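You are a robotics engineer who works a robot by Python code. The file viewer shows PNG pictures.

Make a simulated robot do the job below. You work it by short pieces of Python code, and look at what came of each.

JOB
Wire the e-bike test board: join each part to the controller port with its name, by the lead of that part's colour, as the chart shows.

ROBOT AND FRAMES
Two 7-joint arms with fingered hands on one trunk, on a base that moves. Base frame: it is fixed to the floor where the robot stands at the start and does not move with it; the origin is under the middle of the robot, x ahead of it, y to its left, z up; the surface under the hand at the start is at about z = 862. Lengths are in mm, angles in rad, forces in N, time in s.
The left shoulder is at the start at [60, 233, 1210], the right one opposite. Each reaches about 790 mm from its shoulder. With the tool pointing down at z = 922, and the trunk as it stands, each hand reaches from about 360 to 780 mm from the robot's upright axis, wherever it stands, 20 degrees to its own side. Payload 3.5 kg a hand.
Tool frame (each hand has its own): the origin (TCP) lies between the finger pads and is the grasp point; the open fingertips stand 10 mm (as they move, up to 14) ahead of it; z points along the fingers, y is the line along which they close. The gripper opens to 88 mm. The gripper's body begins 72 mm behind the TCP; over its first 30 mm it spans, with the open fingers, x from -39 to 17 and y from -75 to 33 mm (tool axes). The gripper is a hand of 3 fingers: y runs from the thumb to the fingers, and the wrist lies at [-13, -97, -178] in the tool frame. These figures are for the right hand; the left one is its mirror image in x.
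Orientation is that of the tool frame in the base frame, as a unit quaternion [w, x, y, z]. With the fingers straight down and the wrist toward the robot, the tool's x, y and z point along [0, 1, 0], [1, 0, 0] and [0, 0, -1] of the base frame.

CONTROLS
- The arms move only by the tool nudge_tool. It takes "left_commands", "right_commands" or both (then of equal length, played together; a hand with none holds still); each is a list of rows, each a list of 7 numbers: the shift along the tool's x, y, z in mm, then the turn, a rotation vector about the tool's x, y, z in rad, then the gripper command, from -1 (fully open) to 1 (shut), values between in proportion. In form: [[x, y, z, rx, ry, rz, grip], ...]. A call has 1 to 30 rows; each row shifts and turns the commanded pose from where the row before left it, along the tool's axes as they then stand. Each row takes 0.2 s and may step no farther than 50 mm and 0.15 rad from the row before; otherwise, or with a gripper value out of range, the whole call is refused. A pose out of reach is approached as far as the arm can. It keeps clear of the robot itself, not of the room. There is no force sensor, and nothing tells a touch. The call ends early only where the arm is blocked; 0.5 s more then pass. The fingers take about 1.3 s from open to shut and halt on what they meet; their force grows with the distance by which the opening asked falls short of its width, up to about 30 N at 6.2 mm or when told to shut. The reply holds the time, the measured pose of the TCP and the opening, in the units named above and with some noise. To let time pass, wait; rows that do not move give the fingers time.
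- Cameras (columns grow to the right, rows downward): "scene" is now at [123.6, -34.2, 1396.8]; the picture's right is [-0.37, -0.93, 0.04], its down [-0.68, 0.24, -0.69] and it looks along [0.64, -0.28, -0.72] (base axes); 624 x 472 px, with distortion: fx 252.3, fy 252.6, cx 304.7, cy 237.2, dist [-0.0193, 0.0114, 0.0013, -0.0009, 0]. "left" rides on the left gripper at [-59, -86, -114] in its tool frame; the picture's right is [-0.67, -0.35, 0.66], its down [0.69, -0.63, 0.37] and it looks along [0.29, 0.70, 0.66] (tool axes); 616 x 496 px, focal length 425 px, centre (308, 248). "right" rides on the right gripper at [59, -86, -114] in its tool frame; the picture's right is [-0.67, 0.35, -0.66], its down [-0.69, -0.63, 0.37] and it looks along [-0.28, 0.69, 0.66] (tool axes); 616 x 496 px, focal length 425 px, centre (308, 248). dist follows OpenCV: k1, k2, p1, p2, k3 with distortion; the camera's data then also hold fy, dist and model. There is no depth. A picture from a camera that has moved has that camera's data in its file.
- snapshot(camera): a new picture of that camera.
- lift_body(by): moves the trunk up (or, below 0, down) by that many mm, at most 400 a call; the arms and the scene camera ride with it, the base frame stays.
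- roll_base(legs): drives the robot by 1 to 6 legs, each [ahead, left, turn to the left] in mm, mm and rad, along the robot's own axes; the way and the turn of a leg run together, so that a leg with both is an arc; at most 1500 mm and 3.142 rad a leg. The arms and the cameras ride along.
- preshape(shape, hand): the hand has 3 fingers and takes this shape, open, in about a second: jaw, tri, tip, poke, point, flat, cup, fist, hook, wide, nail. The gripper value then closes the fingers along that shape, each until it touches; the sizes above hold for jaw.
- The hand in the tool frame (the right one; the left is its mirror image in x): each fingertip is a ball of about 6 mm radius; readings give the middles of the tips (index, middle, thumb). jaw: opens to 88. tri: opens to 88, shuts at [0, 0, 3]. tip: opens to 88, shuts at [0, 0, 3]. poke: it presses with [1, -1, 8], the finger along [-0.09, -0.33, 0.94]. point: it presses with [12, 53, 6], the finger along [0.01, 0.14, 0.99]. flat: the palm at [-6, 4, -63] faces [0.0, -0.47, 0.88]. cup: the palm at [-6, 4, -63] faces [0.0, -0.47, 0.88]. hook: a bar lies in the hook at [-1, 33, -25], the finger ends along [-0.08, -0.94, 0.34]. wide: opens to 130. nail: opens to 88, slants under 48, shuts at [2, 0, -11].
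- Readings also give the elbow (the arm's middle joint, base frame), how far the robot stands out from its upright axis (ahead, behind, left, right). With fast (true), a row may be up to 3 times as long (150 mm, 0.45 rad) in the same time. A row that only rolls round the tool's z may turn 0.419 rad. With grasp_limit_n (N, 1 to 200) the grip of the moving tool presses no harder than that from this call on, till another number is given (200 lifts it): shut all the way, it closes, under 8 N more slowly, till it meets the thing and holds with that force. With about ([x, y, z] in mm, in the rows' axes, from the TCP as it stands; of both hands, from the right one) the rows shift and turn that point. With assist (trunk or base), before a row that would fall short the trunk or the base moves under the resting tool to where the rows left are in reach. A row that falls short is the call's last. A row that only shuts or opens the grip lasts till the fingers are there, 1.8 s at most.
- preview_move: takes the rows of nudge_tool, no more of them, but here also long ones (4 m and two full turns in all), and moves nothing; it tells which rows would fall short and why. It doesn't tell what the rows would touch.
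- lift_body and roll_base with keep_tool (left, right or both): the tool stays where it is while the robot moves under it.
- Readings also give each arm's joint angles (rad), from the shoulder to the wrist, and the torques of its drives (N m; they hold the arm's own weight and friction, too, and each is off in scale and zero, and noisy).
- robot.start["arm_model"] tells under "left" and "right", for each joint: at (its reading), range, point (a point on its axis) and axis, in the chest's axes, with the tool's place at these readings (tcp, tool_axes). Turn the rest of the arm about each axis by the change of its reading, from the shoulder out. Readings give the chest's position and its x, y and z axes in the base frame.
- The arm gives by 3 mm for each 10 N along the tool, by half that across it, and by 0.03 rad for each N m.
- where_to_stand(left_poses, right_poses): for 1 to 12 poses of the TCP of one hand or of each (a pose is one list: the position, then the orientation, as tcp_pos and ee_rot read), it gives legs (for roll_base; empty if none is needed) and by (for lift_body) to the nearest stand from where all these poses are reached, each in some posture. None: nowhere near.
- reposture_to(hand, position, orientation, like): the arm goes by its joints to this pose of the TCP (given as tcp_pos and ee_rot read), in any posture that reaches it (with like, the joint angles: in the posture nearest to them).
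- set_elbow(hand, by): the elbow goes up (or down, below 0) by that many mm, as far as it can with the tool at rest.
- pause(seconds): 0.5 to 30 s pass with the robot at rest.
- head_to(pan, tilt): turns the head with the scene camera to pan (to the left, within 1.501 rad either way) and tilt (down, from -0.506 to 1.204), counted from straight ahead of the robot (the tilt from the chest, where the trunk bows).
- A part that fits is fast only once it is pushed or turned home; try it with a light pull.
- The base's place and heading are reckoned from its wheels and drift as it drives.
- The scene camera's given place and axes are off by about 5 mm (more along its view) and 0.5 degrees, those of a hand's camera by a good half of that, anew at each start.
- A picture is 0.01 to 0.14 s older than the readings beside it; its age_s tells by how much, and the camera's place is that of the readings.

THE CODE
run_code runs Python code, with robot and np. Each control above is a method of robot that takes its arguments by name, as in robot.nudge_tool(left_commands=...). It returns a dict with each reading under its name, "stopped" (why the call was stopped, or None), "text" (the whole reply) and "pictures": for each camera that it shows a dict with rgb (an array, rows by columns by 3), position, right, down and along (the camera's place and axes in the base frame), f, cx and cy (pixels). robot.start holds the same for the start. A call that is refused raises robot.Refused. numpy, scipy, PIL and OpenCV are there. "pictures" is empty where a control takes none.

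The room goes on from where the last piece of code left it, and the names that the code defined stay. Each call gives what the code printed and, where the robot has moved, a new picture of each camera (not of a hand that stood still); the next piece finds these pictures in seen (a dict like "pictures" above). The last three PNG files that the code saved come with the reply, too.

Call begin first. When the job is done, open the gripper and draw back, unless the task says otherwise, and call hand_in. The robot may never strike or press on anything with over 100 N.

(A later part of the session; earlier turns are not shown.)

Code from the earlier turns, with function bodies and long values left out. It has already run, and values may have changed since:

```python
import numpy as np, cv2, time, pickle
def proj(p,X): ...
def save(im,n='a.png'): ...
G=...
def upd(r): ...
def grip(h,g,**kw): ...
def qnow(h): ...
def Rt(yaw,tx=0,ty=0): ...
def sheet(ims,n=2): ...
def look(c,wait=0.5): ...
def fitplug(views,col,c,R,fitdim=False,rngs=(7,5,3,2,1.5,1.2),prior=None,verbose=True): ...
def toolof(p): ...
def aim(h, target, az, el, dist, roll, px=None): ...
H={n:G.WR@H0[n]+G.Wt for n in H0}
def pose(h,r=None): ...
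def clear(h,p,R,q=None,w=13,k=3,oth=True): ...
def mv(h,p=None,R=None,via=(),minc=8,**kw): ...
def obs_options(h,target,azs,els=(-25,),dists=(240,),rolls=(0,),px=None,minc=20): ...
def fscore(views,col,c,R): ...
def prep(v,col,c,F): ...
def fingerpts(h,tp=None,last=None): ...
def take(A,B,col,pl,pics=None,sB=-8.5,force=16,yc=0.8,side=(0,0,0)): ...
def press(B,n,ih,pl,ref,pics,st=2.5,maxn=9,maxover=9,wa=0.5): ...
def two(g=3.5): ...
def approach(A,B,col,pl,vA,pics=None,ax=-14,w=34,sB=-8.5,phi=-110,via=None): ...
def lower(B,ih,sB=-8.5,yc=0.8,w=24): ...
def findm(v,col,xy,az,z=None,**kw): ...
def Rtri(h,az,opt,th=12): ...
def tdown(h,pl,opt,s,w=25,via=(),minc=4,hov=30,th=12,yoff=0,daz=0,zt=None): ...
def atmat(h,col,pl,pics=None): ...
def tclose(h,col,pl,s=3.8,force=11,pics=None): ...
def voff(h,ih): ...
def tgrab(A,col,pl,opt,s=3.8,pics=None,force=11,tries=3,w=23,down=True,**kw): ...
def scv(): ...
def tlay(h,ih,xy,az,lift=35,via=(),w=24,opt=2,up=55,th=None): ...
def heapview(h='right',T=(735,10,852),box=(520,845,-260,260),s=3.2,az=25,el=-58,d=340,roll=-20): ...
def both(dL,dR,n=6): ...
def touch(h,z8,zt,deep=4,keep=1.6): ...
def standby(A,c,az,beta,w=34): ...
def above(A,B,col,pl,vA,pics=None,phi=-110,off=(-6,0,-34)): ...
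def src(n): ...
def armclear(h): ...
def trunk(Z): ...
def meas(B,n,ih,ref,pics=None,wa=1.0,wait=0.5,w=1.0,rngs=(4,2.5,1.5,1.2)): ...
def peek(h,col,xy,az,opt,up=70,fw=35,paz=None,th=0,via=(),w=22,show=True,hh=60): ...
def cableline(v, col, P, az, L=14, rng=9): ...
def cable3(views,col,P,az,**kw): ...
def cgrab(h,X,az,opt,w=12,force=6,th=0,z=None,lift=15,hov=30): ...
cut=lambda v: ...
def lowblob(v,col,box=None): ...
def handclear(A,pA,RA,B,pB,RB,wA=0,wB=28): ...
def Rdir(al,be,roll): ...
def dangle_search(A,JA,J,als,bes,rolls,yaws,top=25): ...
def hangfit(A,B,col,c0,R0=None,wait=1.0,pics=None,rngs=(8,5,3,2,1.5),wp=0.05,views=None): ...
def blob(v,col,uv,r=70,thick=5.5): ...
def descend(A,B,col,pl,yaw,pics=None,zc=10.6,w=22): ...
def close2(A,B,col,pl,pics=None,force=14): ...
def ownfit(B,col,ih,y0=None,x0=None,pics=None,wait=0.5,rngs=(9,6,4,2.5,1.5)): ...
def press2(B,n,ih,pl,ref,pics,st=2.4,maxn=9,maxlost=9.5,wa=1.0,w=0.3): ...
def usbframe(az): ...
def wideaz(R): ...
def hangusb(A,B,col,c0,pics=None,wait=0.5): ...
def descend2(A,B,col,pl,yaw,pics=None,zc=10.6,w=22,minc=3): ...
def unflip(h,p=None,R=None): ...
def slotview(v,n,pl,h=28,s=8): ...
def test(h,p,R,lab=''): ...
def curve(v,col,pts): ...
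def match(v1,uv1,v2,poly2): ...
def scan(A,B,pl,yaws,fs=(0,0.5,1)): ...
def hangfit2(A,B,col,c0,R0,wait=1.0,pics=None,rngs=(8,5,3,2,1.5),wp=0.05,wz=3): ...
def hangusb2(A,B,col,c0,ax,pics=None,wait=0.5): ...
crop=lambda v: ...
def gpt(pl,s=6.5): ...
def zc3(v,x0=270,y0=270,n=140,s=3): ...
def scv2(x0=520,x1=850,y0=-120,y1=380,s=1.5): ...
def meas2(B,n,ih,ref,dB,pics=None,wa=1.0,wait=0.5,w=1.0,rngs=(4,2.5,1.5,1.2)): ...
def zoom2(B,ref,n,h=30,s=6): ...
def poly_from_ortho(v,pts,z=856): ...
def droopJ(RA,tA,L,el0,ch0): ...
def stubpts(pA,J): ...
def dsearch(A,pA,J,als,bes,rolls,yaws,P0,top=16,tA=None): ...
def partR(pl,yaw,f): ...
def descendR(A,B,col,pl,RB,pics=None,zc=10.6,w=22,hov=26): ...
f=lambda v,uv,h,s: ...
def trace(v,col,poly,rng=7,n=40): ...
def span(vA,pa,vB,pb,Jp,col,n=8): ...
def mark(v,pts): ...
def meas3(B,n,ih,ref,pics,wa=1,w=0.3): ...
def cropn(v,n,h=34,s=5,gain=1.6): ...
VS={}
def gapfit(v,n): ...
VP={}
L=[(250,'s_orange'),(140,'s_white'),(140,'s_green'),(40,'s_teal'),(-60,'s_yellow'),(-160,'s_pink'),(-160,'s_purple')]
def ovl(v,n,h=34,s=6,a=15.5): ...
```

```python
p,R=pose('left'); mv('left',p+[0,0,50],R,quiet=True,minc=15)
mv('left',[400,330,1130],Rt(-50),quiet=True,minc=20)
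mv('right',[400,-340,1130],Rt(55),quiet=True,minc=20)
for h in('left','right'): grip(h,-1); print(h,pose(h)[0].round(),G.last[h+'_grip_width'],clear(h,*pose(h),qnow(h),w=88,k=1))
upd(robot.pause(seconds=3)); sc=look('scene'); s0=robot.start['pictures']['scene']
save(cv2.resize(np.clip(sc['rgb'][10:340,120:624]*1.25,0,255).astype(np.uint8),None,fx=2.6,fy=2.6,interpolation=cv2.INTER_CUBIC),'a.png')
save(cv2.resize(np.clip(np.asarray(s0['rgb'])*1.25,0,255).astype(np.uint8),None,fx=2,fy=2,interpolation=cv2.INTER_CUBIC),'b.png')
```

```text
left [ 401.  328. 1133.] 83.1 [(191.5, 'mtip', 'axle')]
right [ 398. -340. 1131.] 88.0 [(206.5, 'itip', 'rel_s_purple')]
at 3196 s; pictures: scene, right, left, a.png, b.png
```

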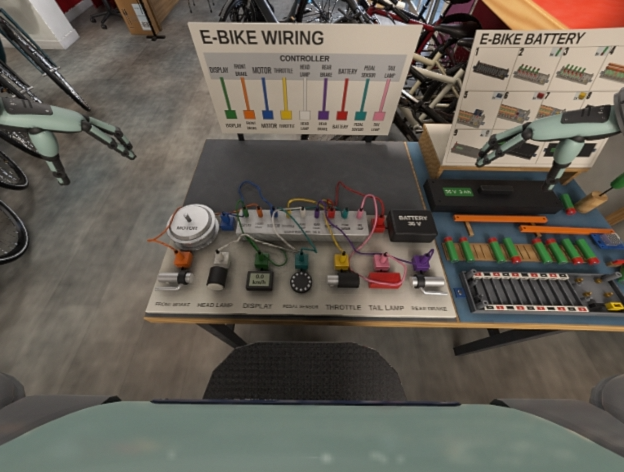

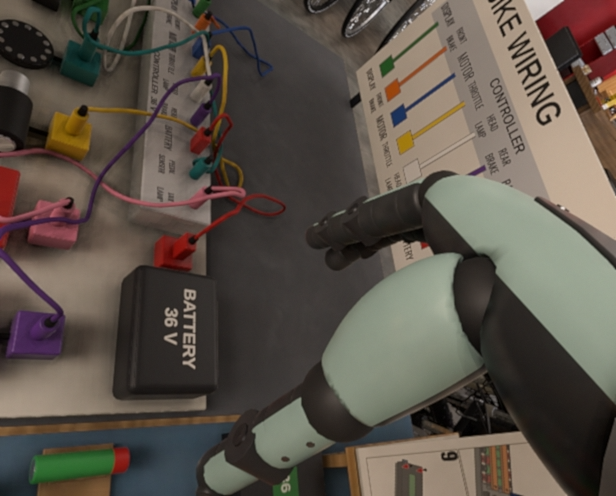

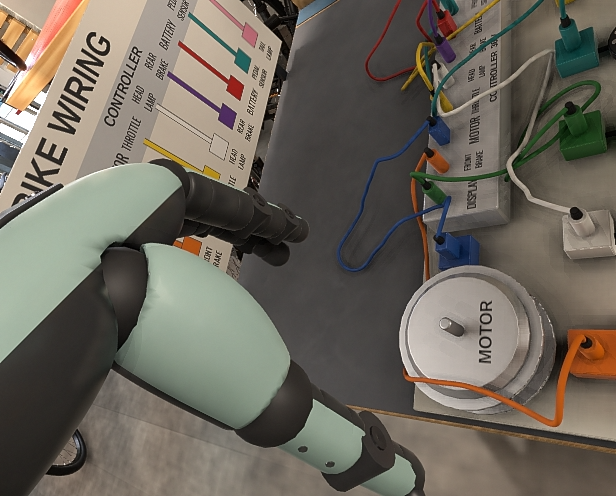

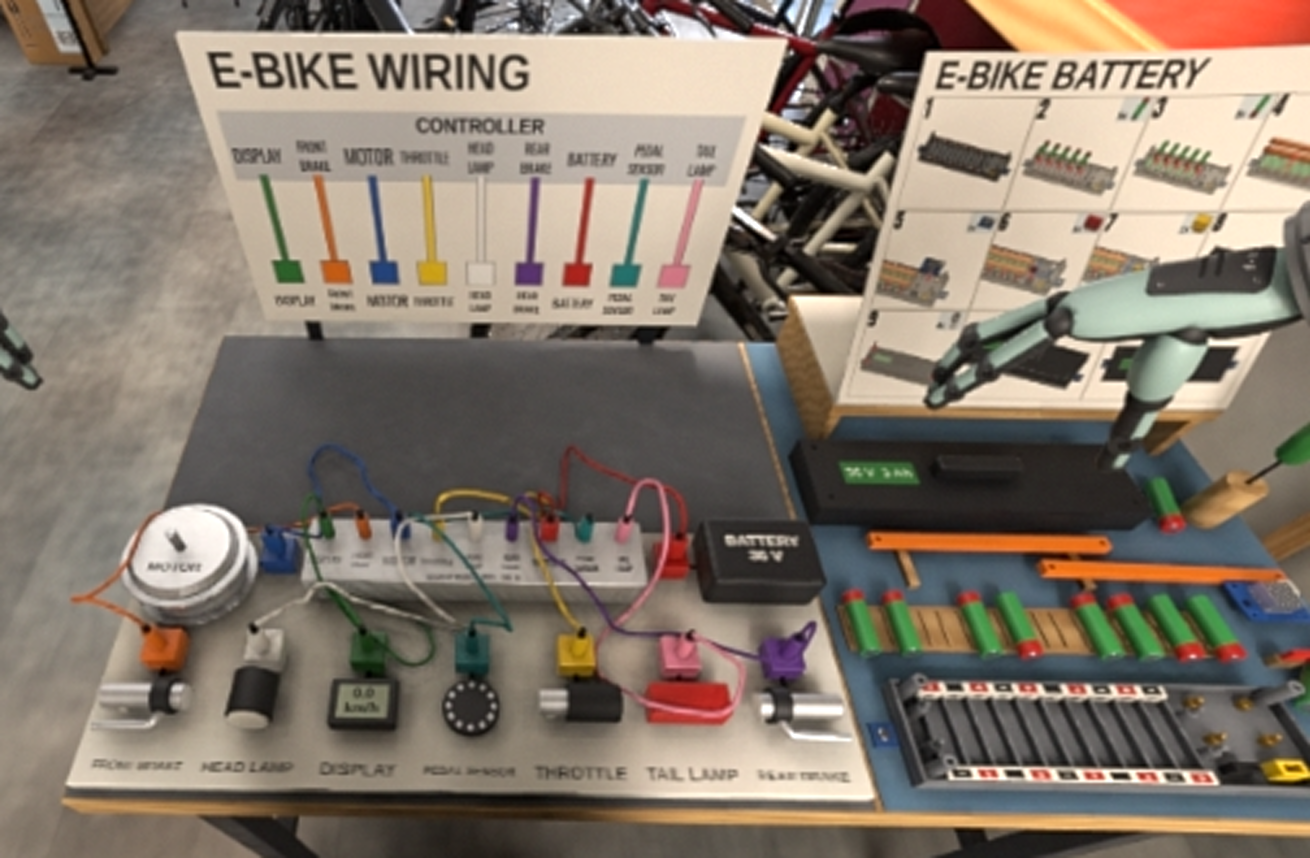

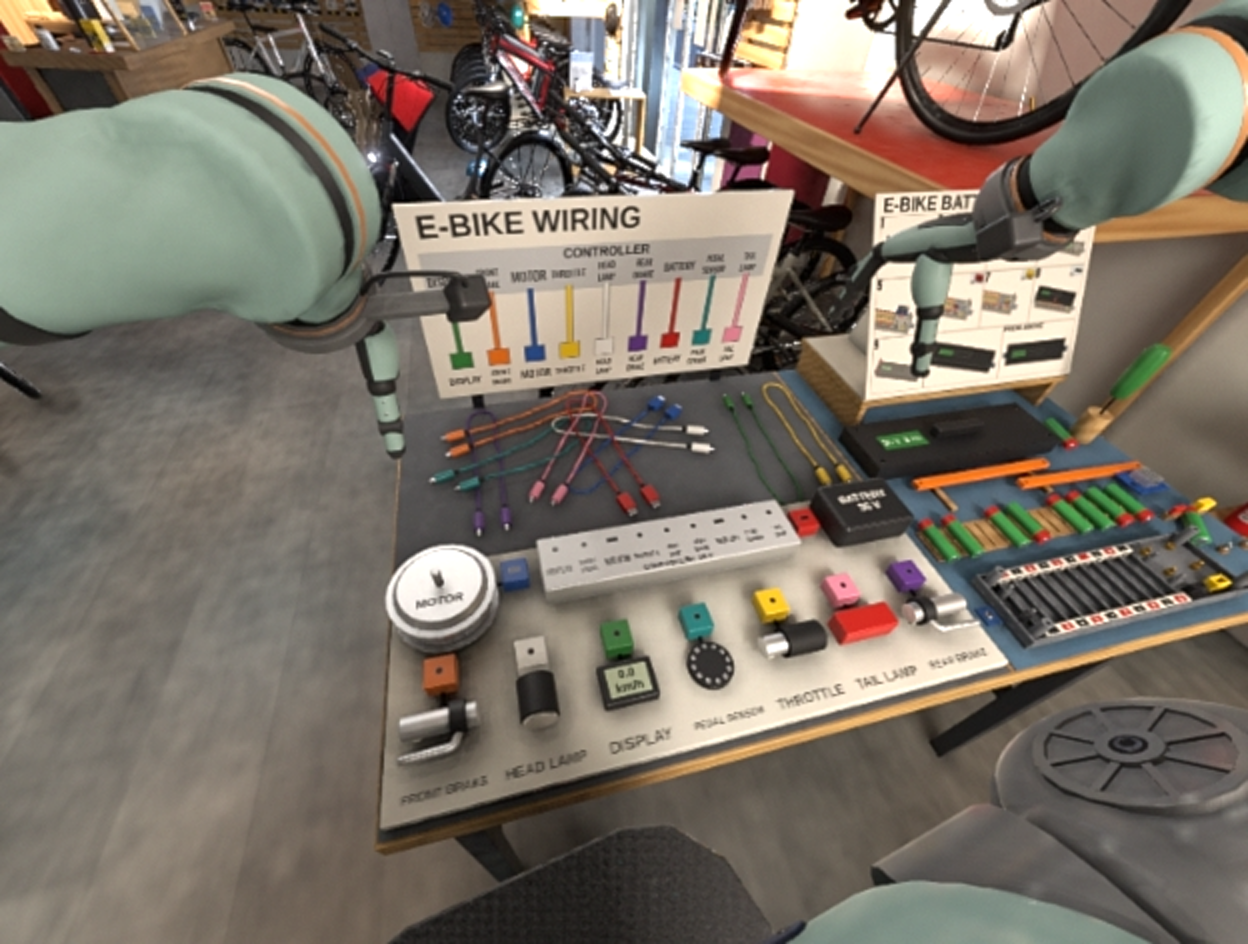

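Request:
hand_in()

```text
Handed in.
```

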